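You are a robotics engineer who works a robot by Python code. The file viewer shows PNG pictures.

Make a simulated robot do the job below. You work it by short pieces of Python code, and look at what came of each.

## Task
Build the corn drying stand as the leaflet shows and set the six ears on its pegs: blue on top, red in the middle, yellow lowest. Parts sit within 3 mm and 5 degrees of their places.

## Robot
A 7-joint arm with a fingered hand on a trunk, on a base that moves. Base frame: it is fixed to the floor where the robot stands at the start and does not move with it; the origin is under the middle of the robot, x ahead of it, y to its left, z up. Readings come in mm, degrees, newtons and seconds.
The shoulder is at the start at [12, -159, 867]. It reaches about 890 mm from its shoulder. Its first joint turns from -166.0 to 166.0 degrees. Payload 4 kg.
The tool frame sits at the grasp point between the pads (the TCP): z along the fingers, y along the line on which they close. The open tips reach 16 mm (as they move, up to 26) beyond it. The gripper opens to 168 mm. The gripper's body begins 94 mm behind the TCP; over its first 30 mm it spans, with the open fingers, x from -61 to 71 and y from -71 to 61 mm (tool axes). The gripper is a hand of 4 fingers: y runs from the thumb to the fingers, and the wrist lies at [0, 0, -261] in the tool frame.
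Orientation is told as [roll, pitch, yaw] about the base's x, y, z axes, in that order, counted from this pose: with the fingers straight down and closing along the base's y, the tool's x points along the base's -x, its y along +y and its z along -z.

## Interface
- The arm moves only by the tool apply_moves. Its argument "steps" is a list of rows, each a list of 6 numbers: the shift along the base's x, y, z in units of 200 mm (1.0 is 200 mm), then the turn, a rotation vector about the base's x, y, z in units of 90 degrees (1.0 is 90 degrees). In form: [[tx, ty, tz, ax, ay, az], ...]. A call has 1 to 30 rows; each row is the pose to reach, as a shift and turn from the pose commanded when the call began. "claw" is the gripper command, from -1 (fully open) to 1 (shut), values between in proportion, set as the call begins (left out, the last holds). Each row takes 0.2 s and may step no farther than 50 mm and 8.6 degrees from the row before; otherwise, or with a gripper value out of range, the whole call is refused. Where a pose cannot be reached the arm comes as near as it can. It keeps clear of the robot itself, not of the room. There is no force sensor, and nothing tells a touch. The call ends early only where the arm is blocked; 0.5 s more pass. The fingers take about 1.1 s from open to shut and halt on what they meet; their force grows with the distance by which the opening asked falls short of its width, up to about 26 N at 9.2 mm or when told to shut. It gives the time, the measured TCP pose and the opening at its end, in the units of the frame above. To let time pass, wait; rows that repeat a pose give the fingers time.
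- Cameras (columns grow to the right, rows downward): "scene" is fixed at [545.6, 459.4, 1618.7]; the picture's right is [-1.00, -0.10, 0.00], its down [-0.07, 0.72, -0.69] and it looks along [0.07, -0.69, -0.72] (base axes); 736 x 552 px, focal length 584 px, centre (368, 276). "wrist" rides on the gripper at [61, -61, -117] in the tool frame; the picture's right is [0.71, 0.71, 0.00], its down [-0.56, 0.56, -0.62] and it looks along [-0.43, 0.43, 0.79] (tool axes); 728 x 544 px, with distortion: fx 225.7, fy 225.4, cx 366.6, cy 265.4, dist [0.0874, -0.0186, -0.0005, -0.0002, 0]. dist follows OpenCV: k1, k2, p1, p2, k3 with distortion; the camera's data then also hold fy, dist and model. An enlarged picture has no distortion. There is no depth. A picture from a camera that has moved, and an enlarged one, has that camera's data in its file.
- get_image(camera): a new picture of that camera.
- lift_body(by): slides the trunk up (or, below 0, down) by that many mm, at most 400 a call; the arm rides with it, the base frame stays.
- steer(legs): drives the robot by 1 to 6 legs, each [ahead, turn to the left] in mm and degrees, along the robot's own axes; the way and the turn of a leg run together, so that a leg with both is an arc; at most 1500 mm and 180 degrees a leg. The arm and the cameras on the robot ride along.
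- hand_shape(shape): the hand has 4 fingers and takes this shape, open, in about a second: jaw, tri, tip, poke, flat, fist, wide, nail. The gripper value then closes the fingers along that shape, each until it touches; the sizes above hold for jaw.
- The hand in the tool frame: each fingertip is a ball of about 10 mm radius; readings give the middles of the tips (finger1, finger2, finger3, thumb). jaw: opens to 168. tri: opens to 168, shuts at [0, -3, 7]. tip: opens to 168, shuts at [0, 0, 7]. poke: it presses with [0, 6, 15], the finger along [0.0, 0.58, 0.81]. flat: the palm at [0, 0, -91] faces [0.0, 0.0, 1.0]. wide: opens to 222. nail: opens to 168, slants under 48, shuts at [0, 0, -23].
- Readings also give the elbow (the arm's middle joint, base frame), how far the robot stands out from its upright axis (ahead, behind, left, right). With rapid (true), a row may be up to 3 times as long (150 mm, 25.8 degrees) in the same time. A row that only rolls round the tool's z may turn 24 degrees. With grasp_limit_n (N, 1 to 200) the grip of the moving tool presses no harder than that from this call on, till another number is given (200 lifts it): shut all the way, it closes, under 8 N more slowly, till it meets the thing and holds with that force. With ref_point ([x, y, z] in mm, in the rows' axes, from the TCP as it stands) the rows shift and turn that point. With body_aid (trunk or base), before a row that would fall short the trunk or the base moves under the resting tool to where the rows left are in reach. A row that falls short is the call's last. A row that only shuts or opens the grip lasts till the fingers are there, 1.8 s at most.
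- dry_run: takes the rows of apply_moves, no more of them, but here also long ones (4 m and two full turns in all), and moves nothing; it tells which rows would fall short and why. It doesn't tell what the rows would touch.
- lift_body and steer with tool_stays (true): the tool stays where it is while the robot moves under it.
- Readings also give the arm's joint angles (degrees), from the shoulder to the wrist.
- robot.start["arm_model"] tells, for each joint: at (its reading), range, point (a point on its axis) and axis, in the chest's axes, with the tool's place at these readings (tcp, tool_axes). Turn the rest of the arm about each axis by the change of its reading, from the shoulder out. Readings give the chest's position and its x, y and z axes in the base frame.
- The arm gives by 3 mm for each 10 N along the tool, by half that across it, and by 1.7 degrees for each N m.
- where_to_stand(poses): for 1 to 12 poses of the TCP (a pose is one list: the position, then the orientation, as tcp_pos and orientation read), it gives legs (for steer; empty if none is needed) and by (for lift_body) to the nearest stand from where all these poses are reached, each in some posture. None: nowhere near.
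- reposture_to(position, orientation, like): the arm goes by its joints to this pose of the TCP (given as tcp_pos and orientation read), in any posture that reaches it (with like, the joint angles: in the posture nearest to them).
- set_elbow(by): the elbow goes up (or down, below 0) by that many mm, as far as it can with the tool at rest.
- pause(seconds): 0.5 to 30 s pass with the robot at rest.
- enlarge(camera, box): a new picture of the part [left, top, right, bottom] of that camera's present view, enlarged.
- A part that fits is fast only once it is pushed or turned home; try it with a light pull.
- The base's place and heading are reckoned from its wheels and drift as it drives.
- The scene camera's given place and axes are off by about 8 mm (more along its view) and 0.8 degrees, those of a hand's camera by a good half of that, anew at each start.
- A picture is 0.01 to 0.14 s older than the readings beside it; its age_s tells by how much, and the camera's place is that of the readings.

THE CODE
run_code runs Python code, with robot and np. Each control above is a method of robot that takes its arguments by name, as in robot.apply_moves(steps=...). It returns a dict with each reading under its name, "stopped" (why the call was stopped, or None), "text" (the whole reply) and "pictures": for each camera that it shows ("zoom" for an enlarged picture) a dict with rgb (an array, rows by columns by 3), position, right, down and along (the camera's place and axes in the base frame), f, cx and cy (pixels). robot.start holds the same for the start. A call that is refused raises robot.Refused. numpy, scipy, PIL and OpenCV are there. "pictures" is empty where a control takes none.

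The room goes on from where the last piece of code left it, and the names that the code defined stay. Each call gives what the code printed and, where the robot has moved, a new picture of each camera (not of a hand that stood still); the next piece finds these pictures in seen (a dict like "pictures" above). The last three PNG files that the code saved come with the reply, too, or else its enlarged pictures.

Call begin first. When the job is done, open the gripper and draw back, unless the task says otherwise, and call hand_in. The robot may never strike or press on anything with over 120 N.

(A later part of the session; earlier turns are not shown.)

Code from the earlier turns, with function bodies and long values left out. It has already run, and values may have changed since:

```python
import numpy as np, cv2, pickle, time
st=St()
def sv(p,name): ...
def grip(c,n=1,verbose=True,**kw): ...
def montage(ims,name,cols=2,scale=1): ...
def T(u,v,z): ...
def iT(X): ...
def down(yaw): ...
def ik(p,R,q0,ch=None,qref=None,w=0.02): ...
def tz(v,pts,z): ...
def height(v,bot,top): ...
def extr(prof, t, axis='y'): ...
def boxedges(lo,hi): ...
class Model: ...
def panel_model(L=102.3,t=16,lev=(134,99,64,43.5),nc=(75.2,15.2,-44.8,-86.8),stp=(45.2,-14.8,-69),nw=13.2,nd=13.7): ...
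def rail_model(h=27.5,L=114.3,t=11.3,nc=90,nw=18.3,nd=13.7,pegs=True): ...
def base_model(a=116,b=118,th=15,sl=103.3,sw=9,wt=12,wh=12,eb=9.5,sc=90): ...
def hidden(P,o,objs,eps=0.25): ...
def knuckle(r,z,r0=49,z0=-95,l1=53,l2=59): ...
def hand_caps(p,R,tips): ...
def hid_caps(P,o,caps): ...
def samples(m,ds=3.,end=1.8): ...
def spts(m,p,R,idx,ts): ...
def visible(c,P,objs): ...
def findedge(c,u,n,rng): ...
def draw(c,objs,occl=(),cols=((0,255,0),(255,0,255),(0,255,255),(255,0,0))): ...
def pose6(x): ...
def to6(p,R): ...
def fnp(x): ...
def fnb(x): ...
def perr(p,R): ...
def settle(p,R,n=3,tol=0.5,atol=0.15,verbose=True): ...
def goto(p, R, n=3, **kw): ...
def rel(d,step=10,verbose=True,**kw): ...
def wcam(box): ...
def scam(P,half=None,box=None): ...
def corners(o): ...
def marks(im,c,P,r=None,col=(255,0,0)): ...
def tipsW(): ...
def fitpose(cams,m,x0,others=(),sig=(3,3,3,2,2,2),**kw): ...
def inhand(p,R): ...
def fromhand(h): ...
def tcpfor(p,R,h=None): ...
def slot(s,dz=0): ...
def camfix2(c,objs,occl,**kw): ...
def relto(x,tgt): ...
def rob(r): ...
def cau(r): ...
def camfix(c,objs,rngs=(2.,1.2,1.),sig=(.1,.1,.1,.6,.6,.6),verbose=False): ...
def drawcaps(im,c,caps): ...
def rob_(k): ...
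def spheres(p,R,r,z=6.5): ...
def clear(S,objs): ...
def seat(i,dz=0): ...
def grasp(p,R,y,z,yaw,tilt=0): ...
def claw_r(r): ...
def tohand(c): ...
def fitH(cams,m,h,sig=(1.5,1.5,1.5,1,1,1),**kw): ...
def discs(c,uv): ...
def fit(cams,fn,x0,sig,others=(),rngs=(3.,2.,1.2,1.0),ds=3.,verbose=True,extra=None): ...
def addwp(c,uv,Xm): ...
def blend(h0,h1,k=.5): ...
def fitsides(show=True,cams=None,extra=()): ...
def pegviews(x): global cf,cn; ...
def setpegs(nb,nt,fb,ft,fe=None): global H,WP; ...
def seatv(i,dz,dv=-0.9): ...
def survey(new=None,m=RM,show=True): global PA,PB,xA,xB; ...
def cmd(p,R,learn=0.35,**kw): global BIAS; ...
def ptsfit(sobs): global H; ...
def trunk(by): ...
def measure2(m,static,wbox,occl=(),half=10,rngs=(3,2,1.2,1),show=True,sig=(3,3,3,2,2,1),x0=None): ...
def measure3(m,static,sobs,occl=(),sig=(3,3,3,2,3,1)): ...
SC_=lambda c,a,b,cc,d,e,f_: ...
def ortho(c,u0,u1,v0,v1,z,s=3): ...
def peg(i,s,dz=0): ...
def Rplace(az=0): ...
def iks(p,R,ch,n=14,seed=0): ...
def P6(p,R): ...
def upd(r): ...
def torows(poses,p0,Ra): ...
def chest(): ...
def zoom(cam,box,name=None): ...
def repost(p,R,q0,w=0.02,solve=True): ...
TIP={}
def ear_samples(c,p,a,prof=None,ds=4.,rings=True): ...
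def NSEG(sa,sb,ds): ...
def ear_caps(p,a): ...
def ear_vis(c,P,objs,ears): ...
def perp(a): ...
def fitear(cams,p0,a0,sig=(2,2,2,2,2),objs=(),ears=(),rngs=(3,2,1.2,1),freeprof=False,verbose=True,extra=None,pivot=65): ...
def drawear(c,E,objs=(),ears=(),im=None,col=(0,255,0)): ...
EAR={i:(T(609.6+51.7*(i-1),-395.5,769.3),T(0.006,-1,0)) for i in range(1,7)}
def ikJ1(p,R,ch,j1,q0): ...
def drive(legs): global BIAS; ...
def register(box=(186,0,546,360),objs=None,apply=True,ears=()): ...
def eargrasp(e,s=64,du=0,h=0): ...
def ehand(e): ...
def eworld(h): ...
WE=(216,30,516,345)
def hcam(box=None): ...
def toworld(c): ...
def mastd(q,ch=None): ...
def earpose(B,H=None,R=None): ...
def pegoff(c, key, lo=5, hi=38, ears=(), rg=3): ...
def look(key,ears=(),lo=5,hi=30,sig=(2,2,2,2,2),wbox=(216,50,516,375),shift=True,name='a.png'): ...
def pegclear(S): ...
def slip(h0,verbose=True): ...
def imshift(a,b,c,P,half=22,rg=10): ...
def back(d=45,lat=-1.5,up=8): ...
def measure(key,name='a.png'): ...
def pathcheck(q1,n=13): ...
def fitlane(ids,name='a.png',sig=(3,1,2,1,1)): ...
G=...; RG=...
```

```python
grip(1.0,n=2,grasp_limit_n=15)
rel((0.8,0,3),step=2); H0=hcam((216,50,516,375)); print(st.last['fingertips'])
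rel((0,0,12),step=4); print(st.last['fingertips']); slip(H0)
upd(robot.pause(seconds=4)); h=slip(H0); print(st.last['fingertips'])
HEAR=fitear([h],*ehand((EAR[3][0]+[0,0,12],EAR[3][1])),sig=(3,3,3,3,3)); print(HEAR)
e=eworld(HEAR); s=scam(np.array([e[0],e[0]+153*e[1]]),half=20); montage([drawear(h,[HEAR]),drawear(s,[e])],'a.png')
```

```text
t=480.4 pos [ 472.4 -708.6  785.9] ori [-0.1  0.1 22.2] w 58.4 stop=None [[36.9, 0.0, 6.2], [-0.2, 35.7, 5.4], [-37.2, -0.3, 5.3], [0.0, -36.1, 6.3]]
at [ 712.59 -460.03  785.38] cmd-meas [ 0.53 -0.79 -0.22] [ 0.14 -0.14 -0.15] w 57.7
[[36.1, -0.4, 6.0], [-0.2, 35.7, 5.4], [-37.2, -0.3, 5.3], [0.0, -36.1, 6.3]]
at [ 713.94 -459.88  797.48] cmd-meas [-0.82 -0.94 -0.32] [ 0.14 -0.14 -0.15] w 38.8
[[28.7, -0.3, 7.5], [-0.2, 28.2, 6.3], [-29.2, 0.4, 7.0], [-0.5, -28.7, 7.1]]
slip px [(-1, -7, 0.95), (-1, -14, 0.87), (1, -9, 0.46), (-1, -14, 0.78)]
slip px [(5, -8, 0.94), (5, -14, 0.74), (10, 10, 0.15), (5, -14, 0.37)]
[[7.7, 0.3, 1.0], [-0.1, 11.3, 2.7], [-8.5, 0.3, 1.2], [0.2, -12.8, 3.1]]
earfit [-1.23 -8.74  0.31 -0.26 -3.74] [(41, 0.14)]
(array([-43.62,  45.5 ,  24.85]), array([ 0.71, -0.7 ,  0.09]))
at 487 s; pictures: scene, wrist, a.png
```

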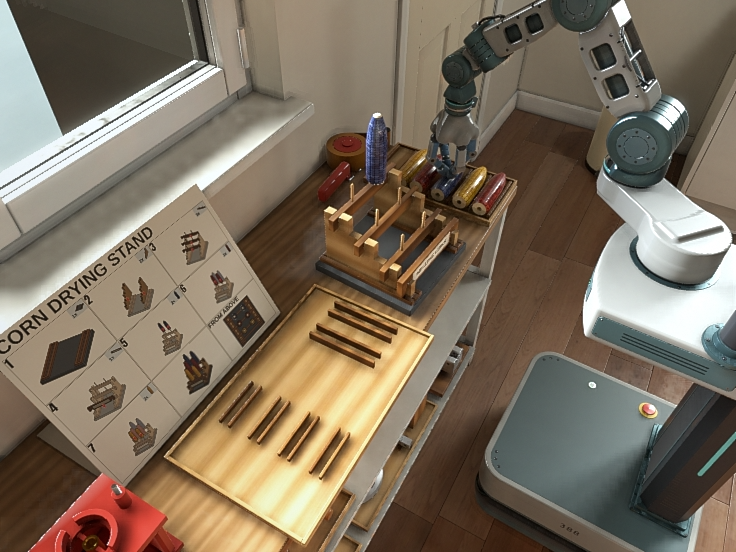

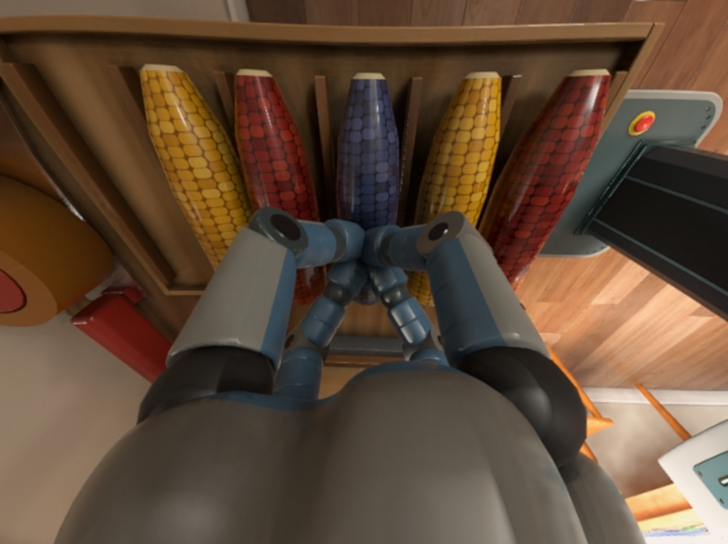

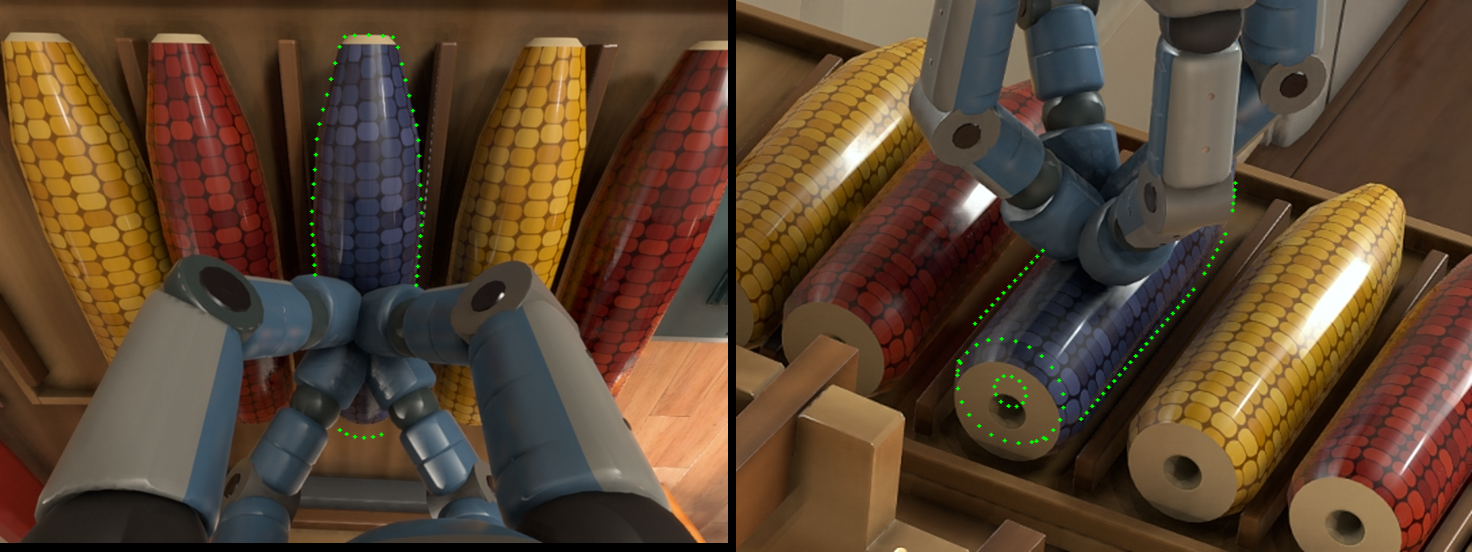

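```python
rel((0,0,35),step=10); grip(claw_r(44.5))
ch=chest(); print(iT(ch[0]))
for du in (0,-40,-80):
 for nm,key_ in (('red',(1,-1)),('red',(1,1)),('yel',(2,-1)),('yel',(2,1))):
  for dz in (-310,):
    c2=(np.r_[(ch[0]+T(du,0,0))[:2],TIP[key_][2]+24-245],ch[1]); out=[]
    for off in ((-10,0,90),(-10,0,24),(-58,0,45)):
        q,e=ik(TIP[key_]+T(*off),Rplace(),np.array([-35,5,-40,125,25,0,135.]),c2); out.append((q.round().astype(int).tolist(),round(e,1),mastd(q,c2)))
    print(du,nm,key_,round(c2[0][2]),out)
```

```text
at [ 713.89 -463.06  832.08] cmd-meas [-0.77  2.24  0.08] [-0.21 -0.07 -0.15] w 0.0
t=489.5 pos [ 472.5 -712.1  832.3] ori [-0.1  0.  22.3] w 68.9 stop=None [[45.4, 0.2, 7.2], [0.4, 45.5, 7.2], [-43.9, 0.1, 7.1], [-0.5, -45.0, 6.7]]
[ 141.6  -298.58 1052.28]
0 red (1, -1) 681 [([-34, 9, -43, 121, 29, 11, 129], np.float64(0.0), 164), ([-34, 8, -47, 136, 28, 1, 135], np.float64(0.0), 162), ([-41, 12, -55, 134, 32, 9, 129], np.float64(0.0), 151)]
0 red (1, 1) 681 [([-51, 10, -31, 114, 44, 5, 130], np.float64(0.0), 162), ([-51, 10, -33, 130, 44, -5, 140], np.float64(0.0), 160), ([-60, 14, -40, 129, 49, 1, 134], np.float64(0.0), 144)]
0 yel (2, -1) 646 [([-45, 15, -53, 124, 34, 16, 125], np.float64(0.0), 142), ([-45, 14, -59, 140, 34, 7, 130], np.float64(0.0), 148), ([-54, 22, -64, 136, 36, 15, 124], np.float64(0.0), 135)]
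0 yel (2, 1) 646 [([-63, 15, -38, 118, 51, 7, 127], np.float64(0.0), 138), ([-63, 15, -41, 134, 51, -2, 137], np.float64(0.0), 141), ([-74, 21, -45, 131, 56, 3, 131], np.float64(0.0), 134)]
-40 red (1, -1) 681 [([-30, 7, -36, 117, 26, 8, 131], np.float64(0.0), 181), ([-30, 7, -38, 132, 25, -3, 137], np.float64(0.0), 177), ([-35, 9, -48, 132, 29, 5, 132], np.float64(0.0), 160)]
-40 red (1, 1) 681 [([-45, 8, -25, 110, 40, 4, 132], np.float64(0.0), 183), ([-46, 8, -26, 125, 40, -7, 141], np.float64(0.0), 180), ([-53, 10, -34, 126, 44, -1, 136], np.float64(0.0), 157)]
-40 yel (2, -1) 646 [([-38, 10, -46, 122, 31, 12, 128], np.float64(0.0), 156), ([-38, 10, -51, 138, 31, 3, 133], np.float64(0.0), 156), ([-46, 15, -58, 135, 34, 11, 128], np.float64(0.0), 145)]
-40 yel (2, 1) 646 [([-55, 12, -33, 115, 47, 5, 129], np.float64(0.0), 153), ([-55, 11, -35, 131, 46, -4, 139], np.float64(0.0), 152), ([-65, 16, -41, 129, 52, 1, 133], np.float64(0.0), 139)]
-80 red (1, -1) 681 [([-27, 7, -28, 113, 23, 5, 133], np.float64(0.0), 203), ([-27, 7, -30, 127, 23, -7, 138], np.float64(0.0), 198), ([-31, 7, -40, 129, 26, 1, 135], np.float64(0.0), 174)]
-80 red (1, 1) 681 [([-41, 7, -18, 105, 36, 3, 133], np.float64(0.0), 208), ([-41, 7, -19, 120, 37, -9, 141], np.float64(0.0), 205), ([-46, 8, -28, 122, 41, -3, 138], np.float64(0.0), 176)]
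-80 yel (2, -1) 646 [([-33, 8, -39, 119, 28, 9, 130], np.float64(0.0), 171), ([-33, 8, -42, 134, 28, -2, 136], np.float64(0.0), 168), ([-39, 10, -51, 133, 31, 7, 131], np.float64(0.0), 154)]
-80 yel (2, 1) 646 [([-49, 9, -27, 112, 42, 4, 131], np.float64(0.0), 172), ([-49, 9, -29, 127, 43, -6, 140], np.float64(0.0), 169), ([-57, 12, -36, 127, 47, 0, 135], np.float64(0.0), 150)]
at 490 s; pictures: scene, wrist
```

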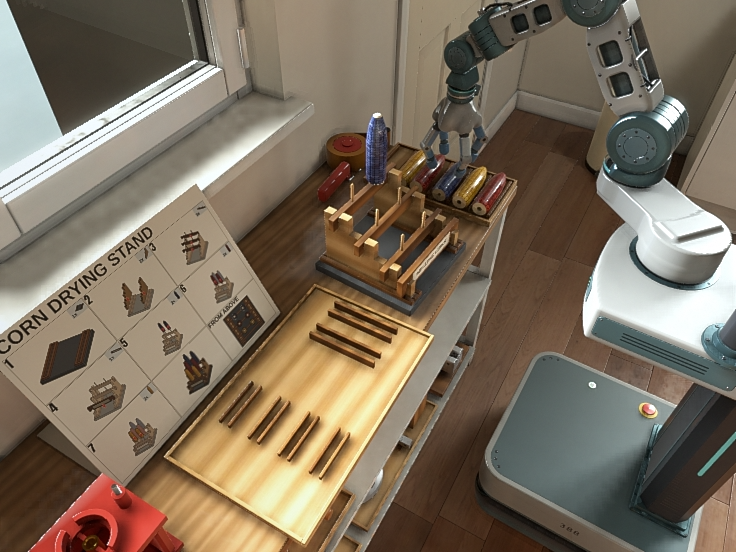

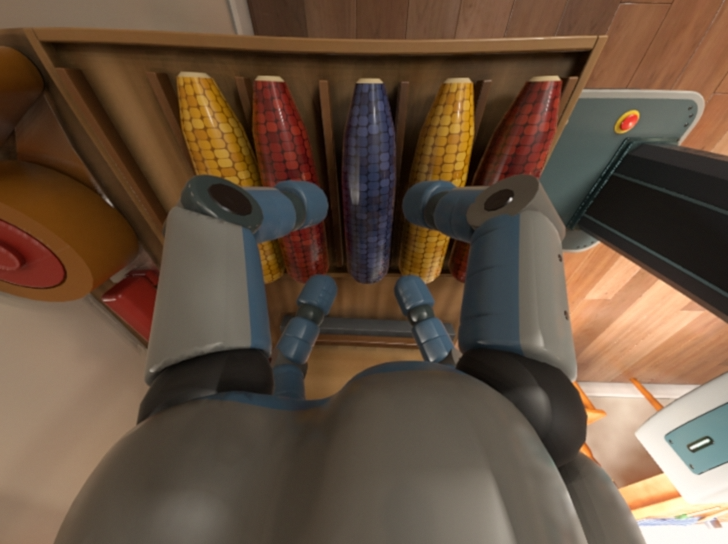

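```python
LC={1:609.7,2:661.6,3:713.2,4:765.2,5:817.3,6:869.0}
ZA=768.0
def lane_ear(l,du=0): 
    v=-398.2+0.38*(l-1)
    return (T(LC[l]+du,v,ZA),T(0.005,-1,-0.01)/np.linalg.norm([0.005,-1,-0.01]))
EAR[2]=lane_ear(2,-5.5); EAR[4]=lane_ear(4,5.5); EAR[5]=lane_ear(5,-5); EAR[3]=lane_ear(3,-1.5)
def gpose(l,du,h,s=63):
    e=lane_ear(l); return e[0]+e[1]*s+T(du,0,0)+[0,0,6.7+h],down(45.3)
grip(claw_r(44))
cmd(*gpose(5,7,60),step=25); cmd(*gpose(5,7,36),step=12)
o=fitlane([4,5],sig=(4,1,2,1,1))
```

```text
t=489.9 pos [ 472.5 -712.1  832.3] ori [-0.1  0.  22.3] w 68.7 stop=None [[43.9, -0.2, 8.0], [-0.3, 44.2, 7.3], [-43.9, 0.1, 7.1], [-0.5, -45.0, 6.7]]
at [ 824.79 -458.89  833.78] target-meas [-0.18 -0.79  0.29] [ 0.   -0.28  0.03] w 68.5
at [ 825.47 -460.23  809.98] target-meas [-0.86  0.55  0.09] [ 0.   -0.14  0.03] w 68.5
earfit [ 0.97  0.33 -0.94  0.45  0.02] [(43, 0.11)]
4 [ 770.23 -396.12  767.71] [-0.   -1.   -0.01] mid [ 770.05 -460.12  767.04]
earfit [-0.74 -0.1  -0.62  0.38 -0.23] [(72, 0.15)]
5 [ 813.46 -396.05  767.85] [-0.   -1.   -0.01] mid [ 813.36 -460.05  767.46]
at 492 s; pictures: scene, wrist, a.png
```

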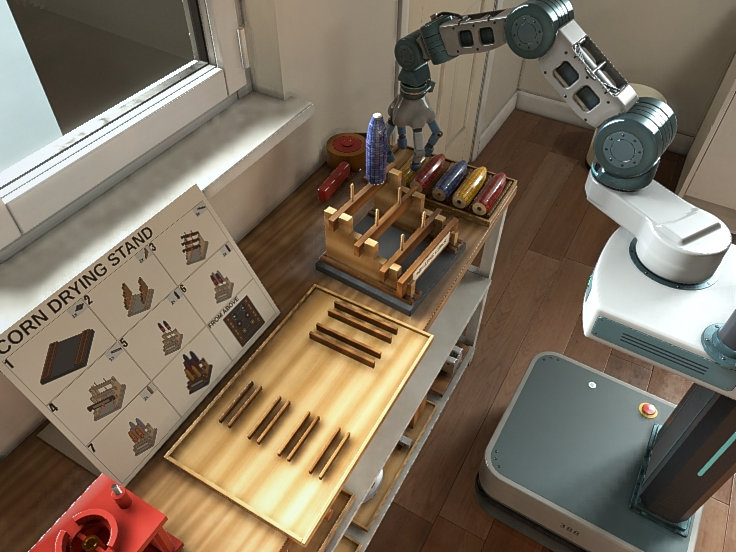

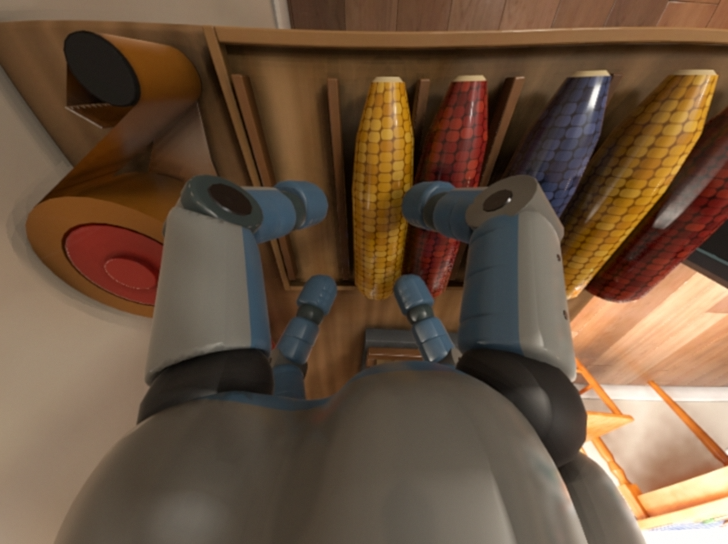

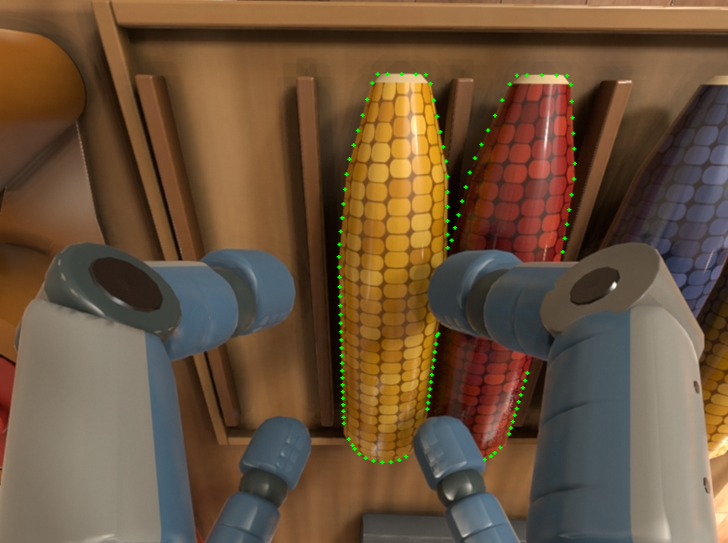

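```python
def descend(l,du,hs=(24,19,14,10,6,3),s=63):
    for h in hs:
        p,R=gpose(l,du,h,s); cmd(p,R,step=2.5,learn=0)
        if st.p[2]-p[2]>3.2: print('blocked at',h); return False
    print(st.last['fingertips']); return True
descend(5,7)
sv(hcam(WE),'a.png')
```

```text
at [ 824.51 -459.77  797.48] target-meas [0.1  0.09 0.59] [ 0.07 -0.07 -0.17] w 68.5
at [ 824.82 -459.96  794.88] target-meas [-0.2   0.29 -1.81] [ 0.07 -0.21  0.03] w 68.6
at [ 824.09 -460.05  791.18] target-meas [ 0.52  0.38 -3.11] [ 0.07 -0.21  0.03] w 69.1
at [ 824.28 -459.98  786.38] target-meas [ 0.34  0.3  -2.31] [ 0.07 -0.21  0.03] w 69.0
at [ 824.53 -458.78  780.18] target-meas [ 0.09 -0.9  -0.11] [ 0.   -0.14  0.03] w 69.0
at [ 824.13 -458.62  778.18] target-meas [ 0.48 -1.05 -1.11] [-0.07 -0.21 -0.17] w 68.7
[[44.0, 0.4, 6.7], [-0.5, 43.7, 6.9], [-43.9, 0.1, 7.1], [-0.5, -45.0, 6.7]]
at 498 s; pictures: scene, wrist, a.png
```

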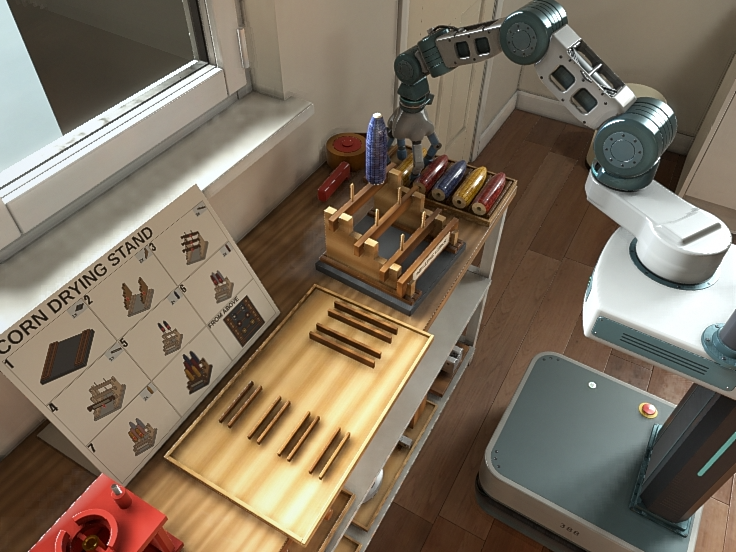

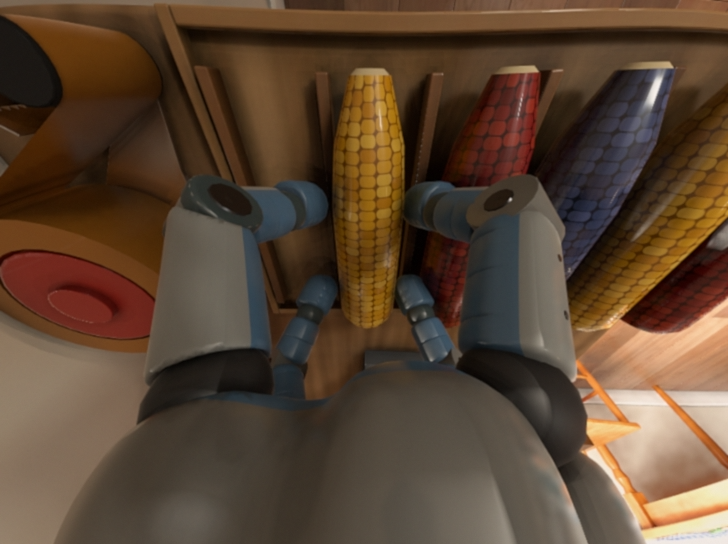

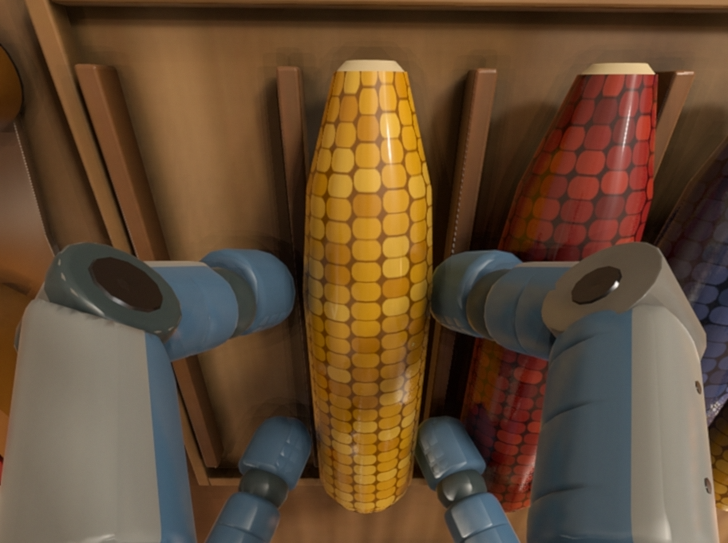

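```python
def closelift(up=22):
    global H0,HEAR
    grip(1.0,n=3,grasp_limit_n=15); upd(robot.pause(seconds=1)); print(st.last['fingertips'],st.last['gripper_width'])
    rel((0,0,5),step=2.5); H0=hcam((216,50,516,375)); f0=np.array(st.last['fingertips'])
    upd(robot.pause(seconds=1)); slip(H0); f1=np.array(st.last['fingertips']); print(f1.tolist())
    if np.abs(f1-f0).max()>2.5: print('MOVING'); return False
    rel((0,0,up-5),step=6); slip(H0); print(st.last['fingertips']); return True
closelift()
h=hcam(); a0=np.array([.7071,-.7071,0]); HEAR=fitear([h],np.array([-42.5,46,10.5]),a0,sig=(3,3,3,2,2)); print(HEAR); e=eworld(HEAR); print(iT(e[0]),iT(e[1])); sv(drawear(h,[HEAR]),'a.png')
```

```text
t=498.9 pos [ 575.6 -751.4  778.2] ori [ 0.2  0.1 22.3] w 57.4 stop=None [[40.3, 0.6, 6.3], [-0.1, 40.4, 7.5], [-36.7, 0.4, 6.2], [0.7, -35.8, 5.4]]
[[40.3, 0.6, 6.3], [0.1, 39.1, 6.2], [-36.6, -0.2, 6.4], [0.7, -35.8, 5.4]] 58.0
at [ 824.17 -461.    782.18] cmd-meas [-0.19  1.35 -0.14] [ 0.   -0.14 -0.27] w 58.0
slip px [(0, 0, 1.0), (0, 0, 1.0), (0, 0, 1.0), (0, 0, 1.0)]
[[40.3, 0.6, 6.3], [0.1, 39.1, 6.2], [-36.6, -0.2, 6.4], [0.7, -35.8, 5.4]]
at [ 824.88 -459.61  797.68] cmd-meas [-0.9  -0.04  1.36] [ 0.   -0.14 -0.27] w 57.7
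slip px [(-1, 0, 0.98), (-1, 0, 0.98), (-1, 0, 0.98), (-1, 0, 0.95)]
[[40.3, 0.6, 6.3], [0.4, 38.8, 6.5], [-36.6, -0.2, 6.4], [0.7, -35.8, 5.4]]
earfit [ 0.88  1.05  0.08 -0.44  0.07] [(58, 0.19)]
(array([-43.42,  44.97,   9.53]), array([ 0.71, -0.7 , -0.  ]))
[ 823.14 -397.12  788.16] [ 0. -1.  0.]
at 503 s; pictures: scene, wrist, a.png
```

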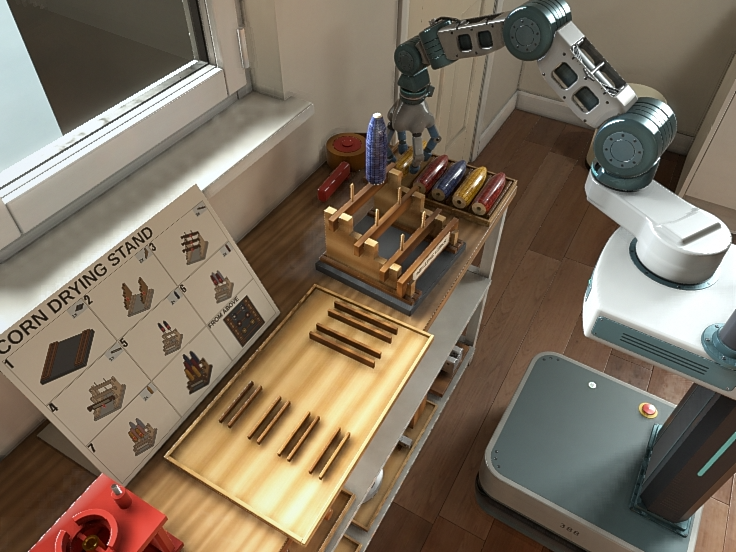

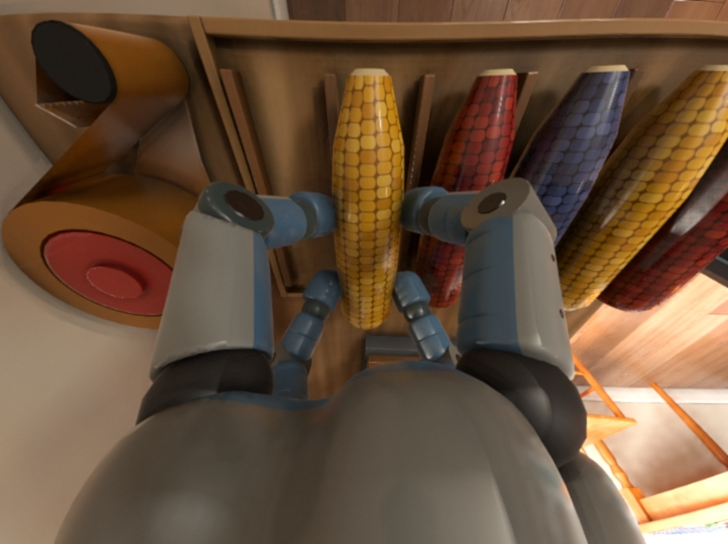

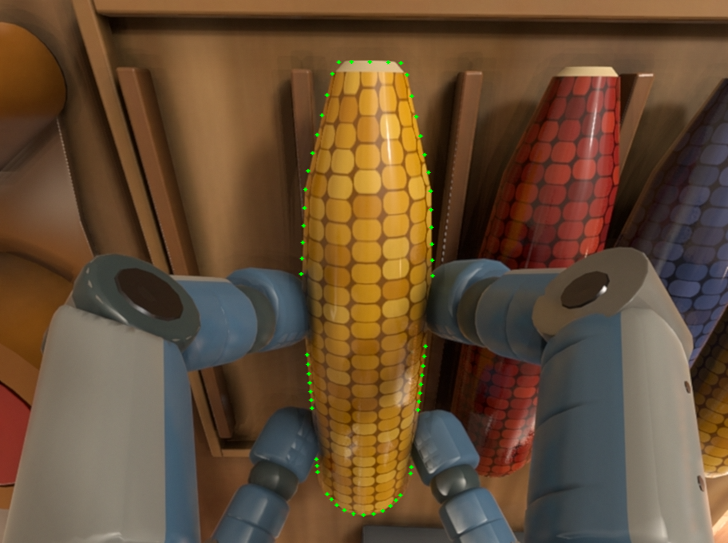

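```python
def setdown(l,du):
    e=eworld(HEAR); tgt=lane_ear(l,du); d=(tgt[0]+63*tgt[1])-(e[0]+63*e[1]); p=st.p+d; R=down(45.3)
    cmd(np.r_[p[:2],st.p[2]+2],R,step=12); cmd(p+[0,0,9],R,step=5); sv(hcam(),'a.png'); cmd(p+[0,0,4],R,step=2.5,learn=0); slip(H0); cmd(p+[0,0,0.5],R,step=2,learn=0); slip(H0); return p
p=setdown(6,4.3)
```

```text
at [ 874.95 -458.41  800.08] target-meas [ 0.26 -0.37 -0.4 ] [-0.07 -0.07 -0.17] w 58.5
at [ 875.99 -458.29  783.78] target-meas [-0.77 -0.49  2.04] [ 0.   -0.14 -0.07] w 58.4
at [ 874.46 -458.29  780.28] target-meas [ 0.75 -0.49  0.54] [ 0.   -0.14 -0.07] w 58.4
slip px [(-2, 0, 0.99), (-2, 0, 1.0), (-2, 0, 0.96), (-1, 0, 0.89)]
at [ 875.04 -458.37  778.18] target-meas [ 0.17 -0.41 -0.86] [ 0.   -0.14 -0.07] w 58.4
slip px [(-2, 0, 0.98), (-2, 0, 0.98), (-2, 0, 0.97), (-2, 0, 0.87)]
at 509 s; pictures: scene, wrist, a.png
```

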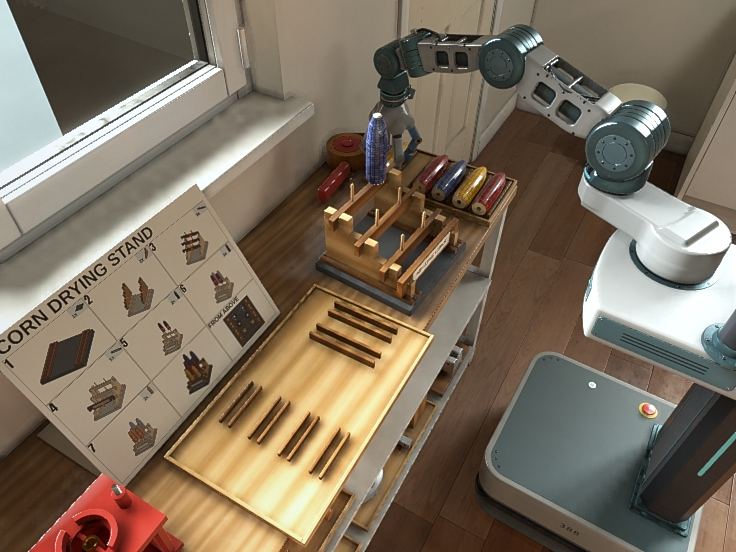

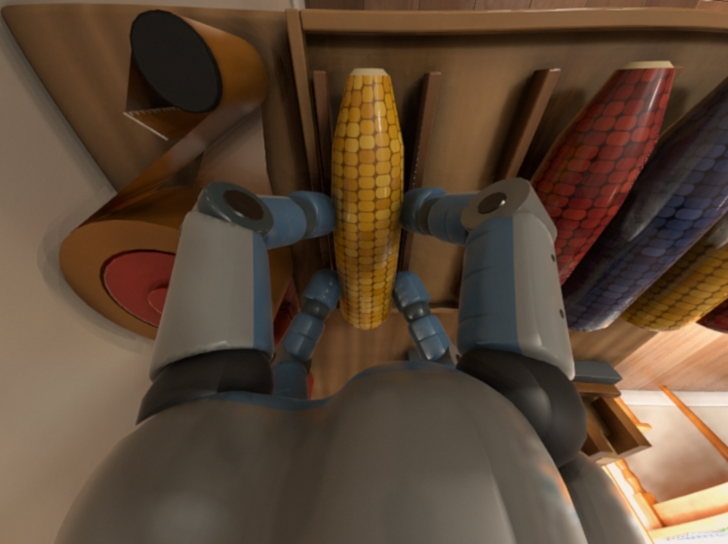

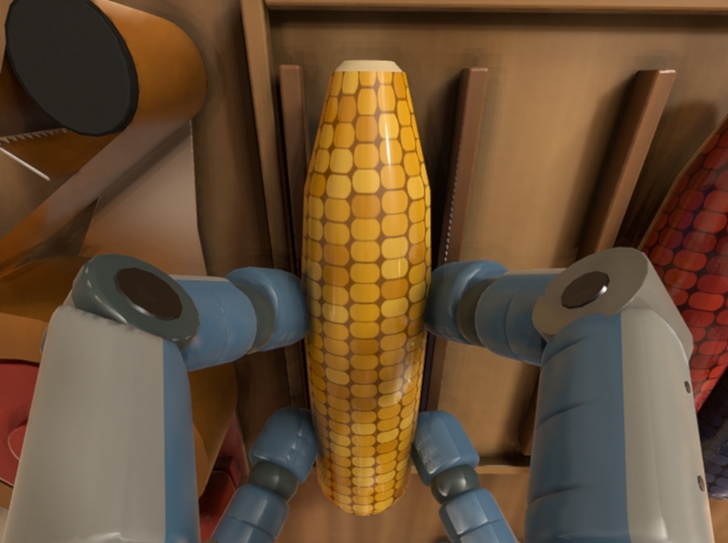

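```python
grip(claw_r(45),n=3); rel((0,0,12),step=4); slip(H0); rel((0,0,35),step=10)
EAR[5]=lane_ear(6,4.3); EAR[4]=lane_ear(4,-5.5)
o=fitlane([5],name='b.png')
grip(claw_r(44)); cmd(*gpose(4,6.5,52),step=25); cmd(*gpose(4,6.5,36),step=12)
o=fitlane([3,4],sig=(4,1,2,1,1))
```

```text
t=510.0 pos [ 622.5 -771.4  778.4] ori [ 0.   0.1 22.2] w 72.9 stop=None [[44.8, -0.5, 5.4], [-0.5, 45.4, 5.8], [-46.0, -1.0, 7.6], [0.3, -45.0, 6.8]]
at [ 875.65 -458.77  789.18] cmd-meas [-1.25 -0.29  0.68] [ 0.07 -0.07 -0.07] w 73.0
slip px [(-2, -1, 0.87), (-1, -12, 0.85), (-1, -6, 0.39), (0, -12, 0.69)]
at [ 872.85 -459.85  824.58] cmd-meas [1.55 0.8  0.28] [ 0.07 -0.07 -0.07] w 73.0
earfit [ 2.05  0.3  -0.06  0.18 -0.45] [(86, 0.19)]
5 [ 871.45 -396.24  767.19] [ 0. -1. -0.] mid [ 871.57 -460.24  767.05]
t=513.6 pos [ 619.8 -771.8  824.5] ori [ 0.   0.1 22.2] w 67.5 stop=None [[42.6, -0.1, 6.2], [0.6, 42.2, 6.5], [-42.0, -0.5, 5.5], [0.0, -43.2, 6.8]]
at [ 770.64 -462.48  826.68] target-meas [ 1.38  2.43 -0.61] [ 0.14  0.   -0.17] w 69.5
at [ 770.56 -459.25  810.48] target-meas [ 1.45 -0.8  -0.41] [ 0.   -0.14 -0.17] w 69.5
earfit [ 0.81 -0.23 -1.07  0.23  0.28] [(56, 0.19)]
3 [ 711.15 -396.38  768.56] [ 0.   -1.   -0.01] mid [ 711.21 -460.37  767.61]
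earfit [-0.91  0.57 -0.82  0.1  -0.39] [(75, 0.16)]
4 [ 760.72 -396.23  766.99] [ 0. -1. -0.] mid [ 760.93 -460.22  766.79]
at 516 s; pictures: scene, wrist, b.png, a.png
```

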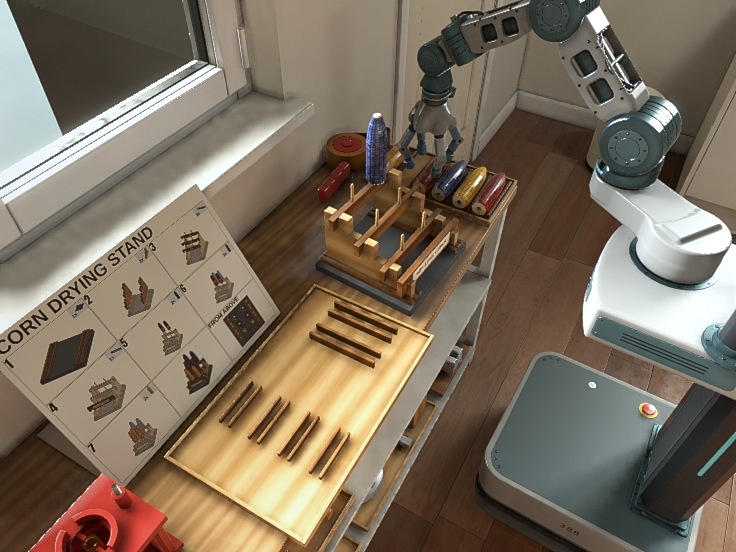

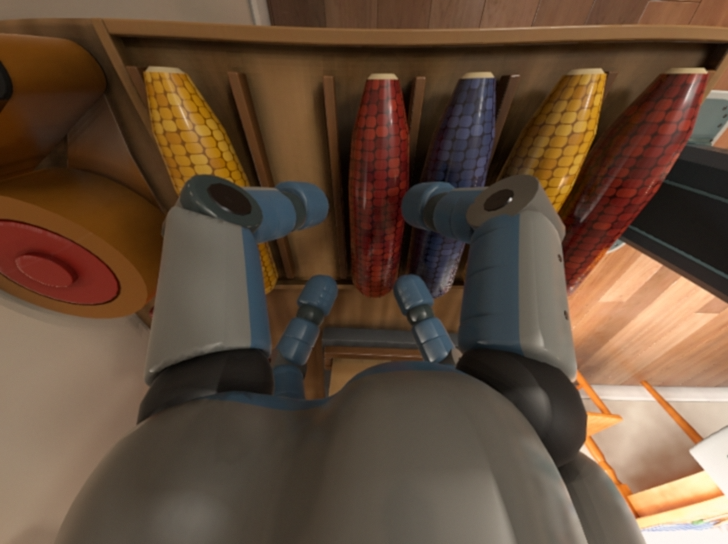

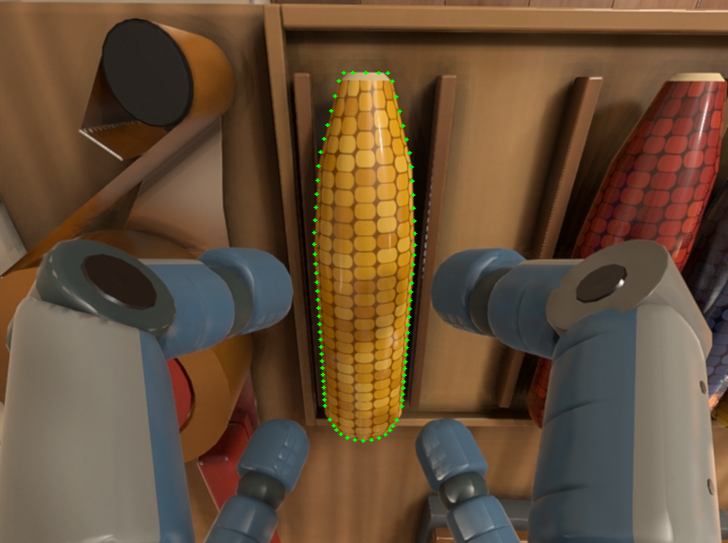

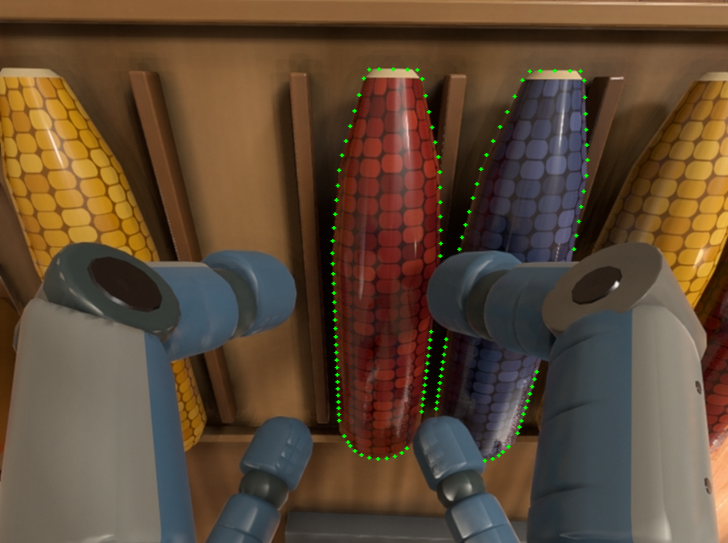

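```python
descend(4,5,hs=(24,19)); ok=descend(4,6.7,hs=(14,10,6,3))
if ok:
    closelift()
    h=hcam(); HEAR=fitear([h],np.array([-42.5,46,10.5]),a0,sig=(3,3,3,2,2)); print(HEAR); e=eworld(HEAR); print(iT(e[0]),iT(e[1])); sv(drawear(h,[HEAR]),'a.png')
```

```text
at [ 770.89 -460.53  796.68] target-meas [-0.37  0.47  1.39] [ 0.   -0.14 -0.17] w 69.5
at [ 770.15 -460.84  793.88] target-meas [ 0.36  0.79 -0.81] [ 0.07 -0.07 -0.17] w 69.6
[[43.9, -0.4, 6.2], [0.3, 44.6, 6.2], [-43.2, -0.4, 6.7], [-0.3, -44.4, 6.8]]
at [ 771.05 -460.13  790.98] target-meas [ 1.17  0.08 -2.91] [-0.07 -0.21 -0.07] w 69.9
at [ 773.76 -460.39  787.18] target-meas [-1.55  0.33 -3.11] [-0.07 -0.21 -0.07] w 68.9
at [ 772.6  -460.45  780.58] target-meas [-0.38  0.39 -0.51] [ 0.   -0.14 -0.17] w 68.9
at [ 772.91 -460.42  776.88] target-meas [-0.7   0.37  0.19] [ 0.07 -0.21 -0.17] w 69.6
[[43.5, -0.3, 6.1], [-0.5, 43.6, 5.7], [-43.2, -0.4, 6.7], [-0.3, -44.4, 6.8]]
t=525.7 pos [ 527.9 -733.3  776.9] ori [ 0.2  0.1 22.1] w 58.4 stop=None [[41.7, -0.3, 6.6], [-0.1, 41.8, 5.4], [-33.5, 0.0, 5.3], [-0.2, -33.6, 4.7]]
[[41.7, -0.3, 6.6], [-0.1, 41.8, 5.4], [-33.5, 0.0, 5.3], [-0.2, -33.6, 4.7]] 58.4
at [ 774.13 -459.47  781.88] cmd-meas [-1.74 -0.29  0.37] [ 0.   -0.14 -0.07] w 57.6
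slip px [(0, 0, 1.0), (0, 0, 0.99), (0, 0, 0.95), (0, 0, 0.96)]
[[41.7, -0.3, 6.6], [-0.3, 40.8, 6.7], [-35.4, 0.1, 5.9], [-0.2, -34.1, 6.1]]
at [ 773.63 -460.33  798.78] cmd-meas [-1.24  0.58  0.47] [ 0.14 -0.14 -0.07] w 58.2
slip px [(0, 0, 0.99), (0, 0, 0.98), (0, 0, 0.95), (0, 1, 0.8)]
[[41.7, -0.3, 6.6], [-0.3, 40.8, 6.7], [-35.4, 0.1, 5.9], [-0.2, -34.1, 6.1]]
earfit [-0.39  0.9  -1.32 -0.21 -0.25] [(57, 0.19)]
(array([-43.32,  47.04,   9.31]), array([ 0.71, -0.7 ,  0.  ]))
[ 770.56 -396.48  789.32] [ 0. -1. -0.]
at 531 s; pictures: scene, wrist, a.png
```

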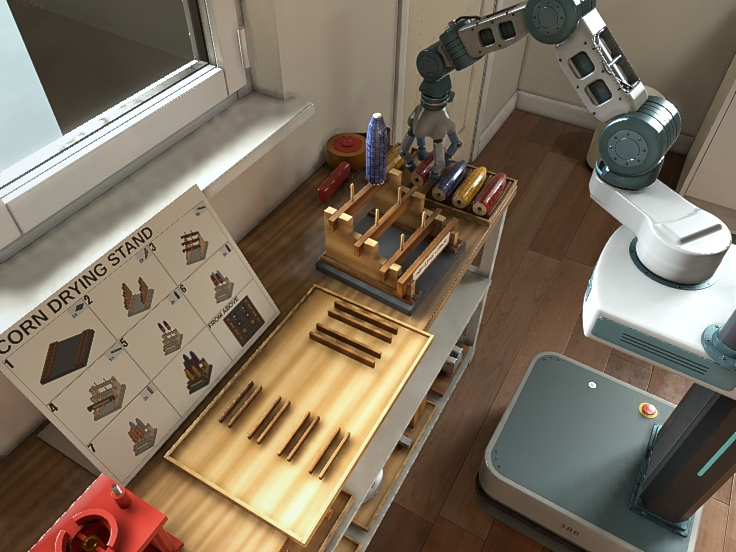

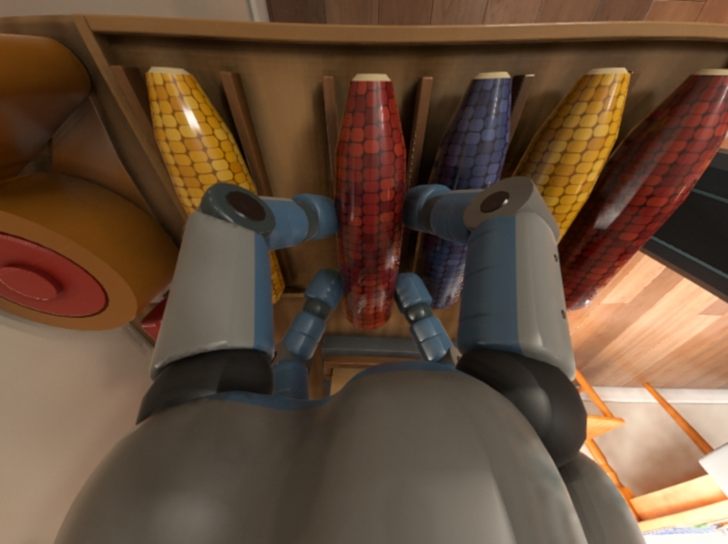

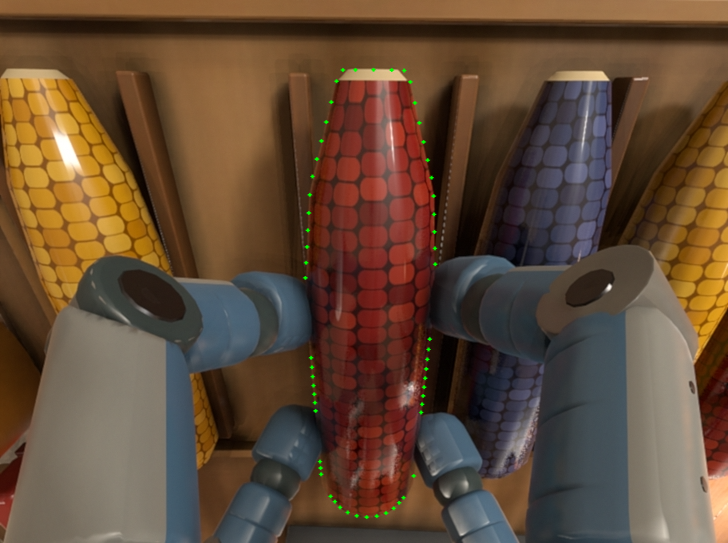

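```python
EAR[3]=lane_ear(3,-5.5)
p=setdown(5,-4.5)
grip(claw_r(38.5),n=1); rel((-2,0,0)); grip(claw_r(42),n=1); rel((-1.5,0,0)); print(st.last['fingertips'])
rel((0,0,8),step=3); slip(H0); rel((0,0,8),step=4); slip(H0)
```

```text
at [ 816.1  -458.91  802.68] target-meas [-0.09 -1.62 -1.9 ] [ 0.07 -0.21 -0.07] w 57.2
at [ 813.58 -460.64  784.28] target-meas [2.43 0.11 1.67] [0.   0.   0.03] w 57.5
at [ 816.37 -461.07  780.88] target-meas [-0.37  0.55  0.07] [ 0.07 -0.07 -0.17] w 57.6
slip px [(-1, 0, 0.99), (-1, -1, 0.98), (-1, 0, 0.53), (-1, 10, 0.42)]
at [ 816.87 -462.49  777.68] target-meas [-0.86  1.96 -0.23] [ 0.    0.   -0.17] w 57.5
slip px [(-1, 0, 0.99), (-1, -1, 0.98), (-1, 0, 0.54), (-1, 10, 0.4)]
t=537.1 pos [ 567.2 -752.1  777.7] ori [ 0.   0.  22.3] w 59.1 stop=None [[43.5, -0.4, 6.5], [0.9, 42.8, 6.5], [-36.5, 0.1, 5.7], [-0.2, -36.4, 6.2]]
at [ 816.58 -459.03  777.28] cmd-meas [-1.58 -1.73  0.27] [ 0.    0.   -0.07] w 60.8
t=539.1 pos [ 566.  -750.1  777.6] ori [ 0.   0.1 22.2] w 63.1 stop=None [[43.2, -0.6, 6.5], [0.9, 42.8, 6.5], [-37.6, 0.3, 5.5], [0.0, -37.7, 6.2]]
at [ 815.6  -460.54  776.68] cmd-meas [-2.1  -0.22  0.87] [ 0.07 -0.07 -0.07] w 63.3
[[42.4, 0.2, 6.1], [-0.4, 40.4, 5.7], [-38.9, 0.1, 6.3], [-0.6, -39.5, 5.8]]
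at [ 814.47 -460.69  784.68] cmd-meas [-0.97 -0.06  0.87] [ 0.07 -0.21 -0.17] w 62.7
slip px [(-7, 0, 0.98), (-7, -1, 0.97), (-5, -1, 0.48), (-5, 9, 0.43)]
at [ 813.58 -461.4   794.88] cmd-meas [-0.07  0.64 -1.33] [ 0.07 -0.07 -0.17] w 62.7
slip px [(-7, 0, 0.98), (-7, -1, 0.97), (-5, -1, 0.5), (-5, 9, 0.43)]
at 543 s; pictures: scene, wrist, a.png
```

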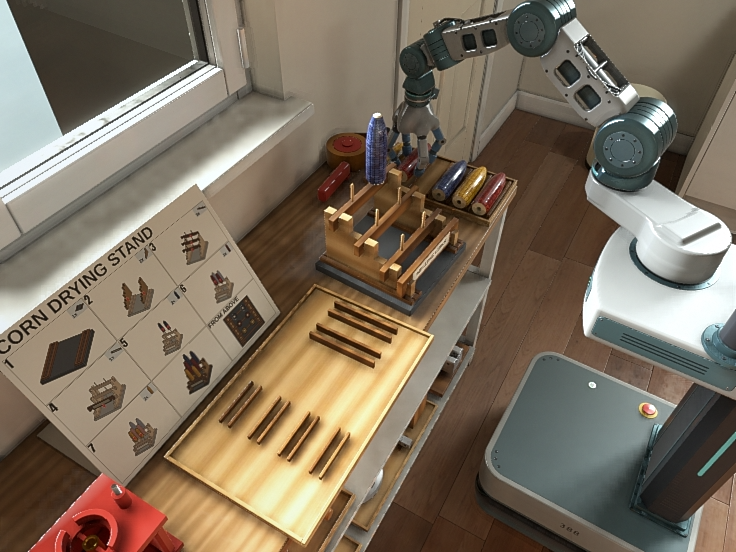

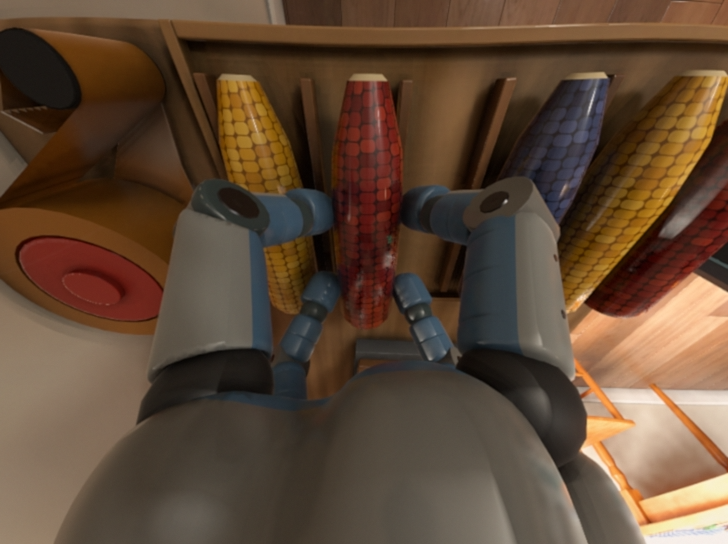

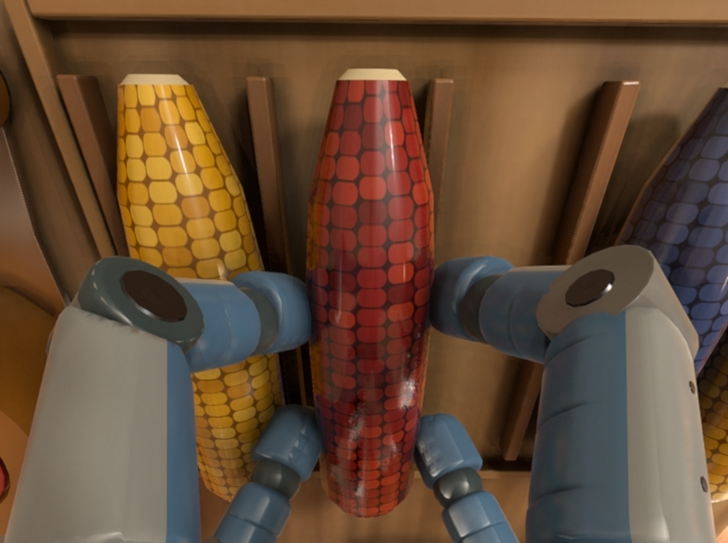

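```python
grip(1.0,n=2,grasp_limit_n=8)
h=hcam(); HEAR=fitear([h],np.array([-45,45,9.5]),a0,sig=(3,3,3,2,2)); e=eworld(HEAR); print(HEAR,iT(e[0]))
rel((-0.5,0,-10),step=4); rel((0,0,-4),step=2); rel((0,0,-2),step=2)
grip(claw_r(44.5),n=2); rel((-2,0,0)); print(st.last['fingertips']); H1=hcam((216,50,516,375))
rel((0,0,5),step=2.5); sv(slip(H1),'a.png')
```

```text
t=543.5 pos [ 564.7 -749.7  794.7] ori [ 0.1  0.2 22.3] w 59.9 stop=None [[39.8, 0.4, 6.2], [0.1, 39.3, 6.6], [-37.0, -0.2, 6.2], [-0.1, -37.5, 5.7]]
earfit [-0.99 -1.15 -0.3  -0.43 -0.88] [(60, 0.18)]
(array([-44.85,  45.56,   9.65]), array([ 0.71, -0.7 ,  0.02])) [ 812.43 -397.3   784.66]
at [ 812.67 -461.57  784.08] cmd-meas [ 0.33  0.81 -0.53] [ 0.07 -0.21 -0.17] w 59.9
at [ 814.23 -460.9   779.08] cmd-meas [-1.23  0.15  0.47] [ 0.14 -0.14 -0.17] w 59.9
at [ 814.   -461.11  779.38] cmd-meas [-1.    0.36 -1.83] [ 0.07 -0.07 -0.17] w 59.9
t=547.2 pos [ 563.3 -749.2  777.9] ori [ 0.   0.2 22.3] w 69.0 stop=None [[43.9, 0.2, 7.0], [0.4, 43.6, 5.5], [-42.4, 0.4, 5.7], [-0.6, -43.3, 5.5]]
at [ 811.4  -460.38  776.78] cmd-meas [-0.4  -0.38  0.77] [ 0.14  0.   -0.17] w 70.5
[[43.9, 0.2, 7.0], [0.4, 43.6, 5.5], [-42.4, 0.4, 5.7], [-0.6, -43.3, 5.5]]
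at [ 811.88 -461.26  782.88] cmd-meas [-0.88  0.5  -0.33] [ 0.07 -0.07 -0.07] w 68.3
slip px [(2, 3, 0.75), (10, -8, 0.75), (4, -5, 0.67), (-4, -6, 0.26)]
at 549 s; pictures: scene, wrist, a.png
```

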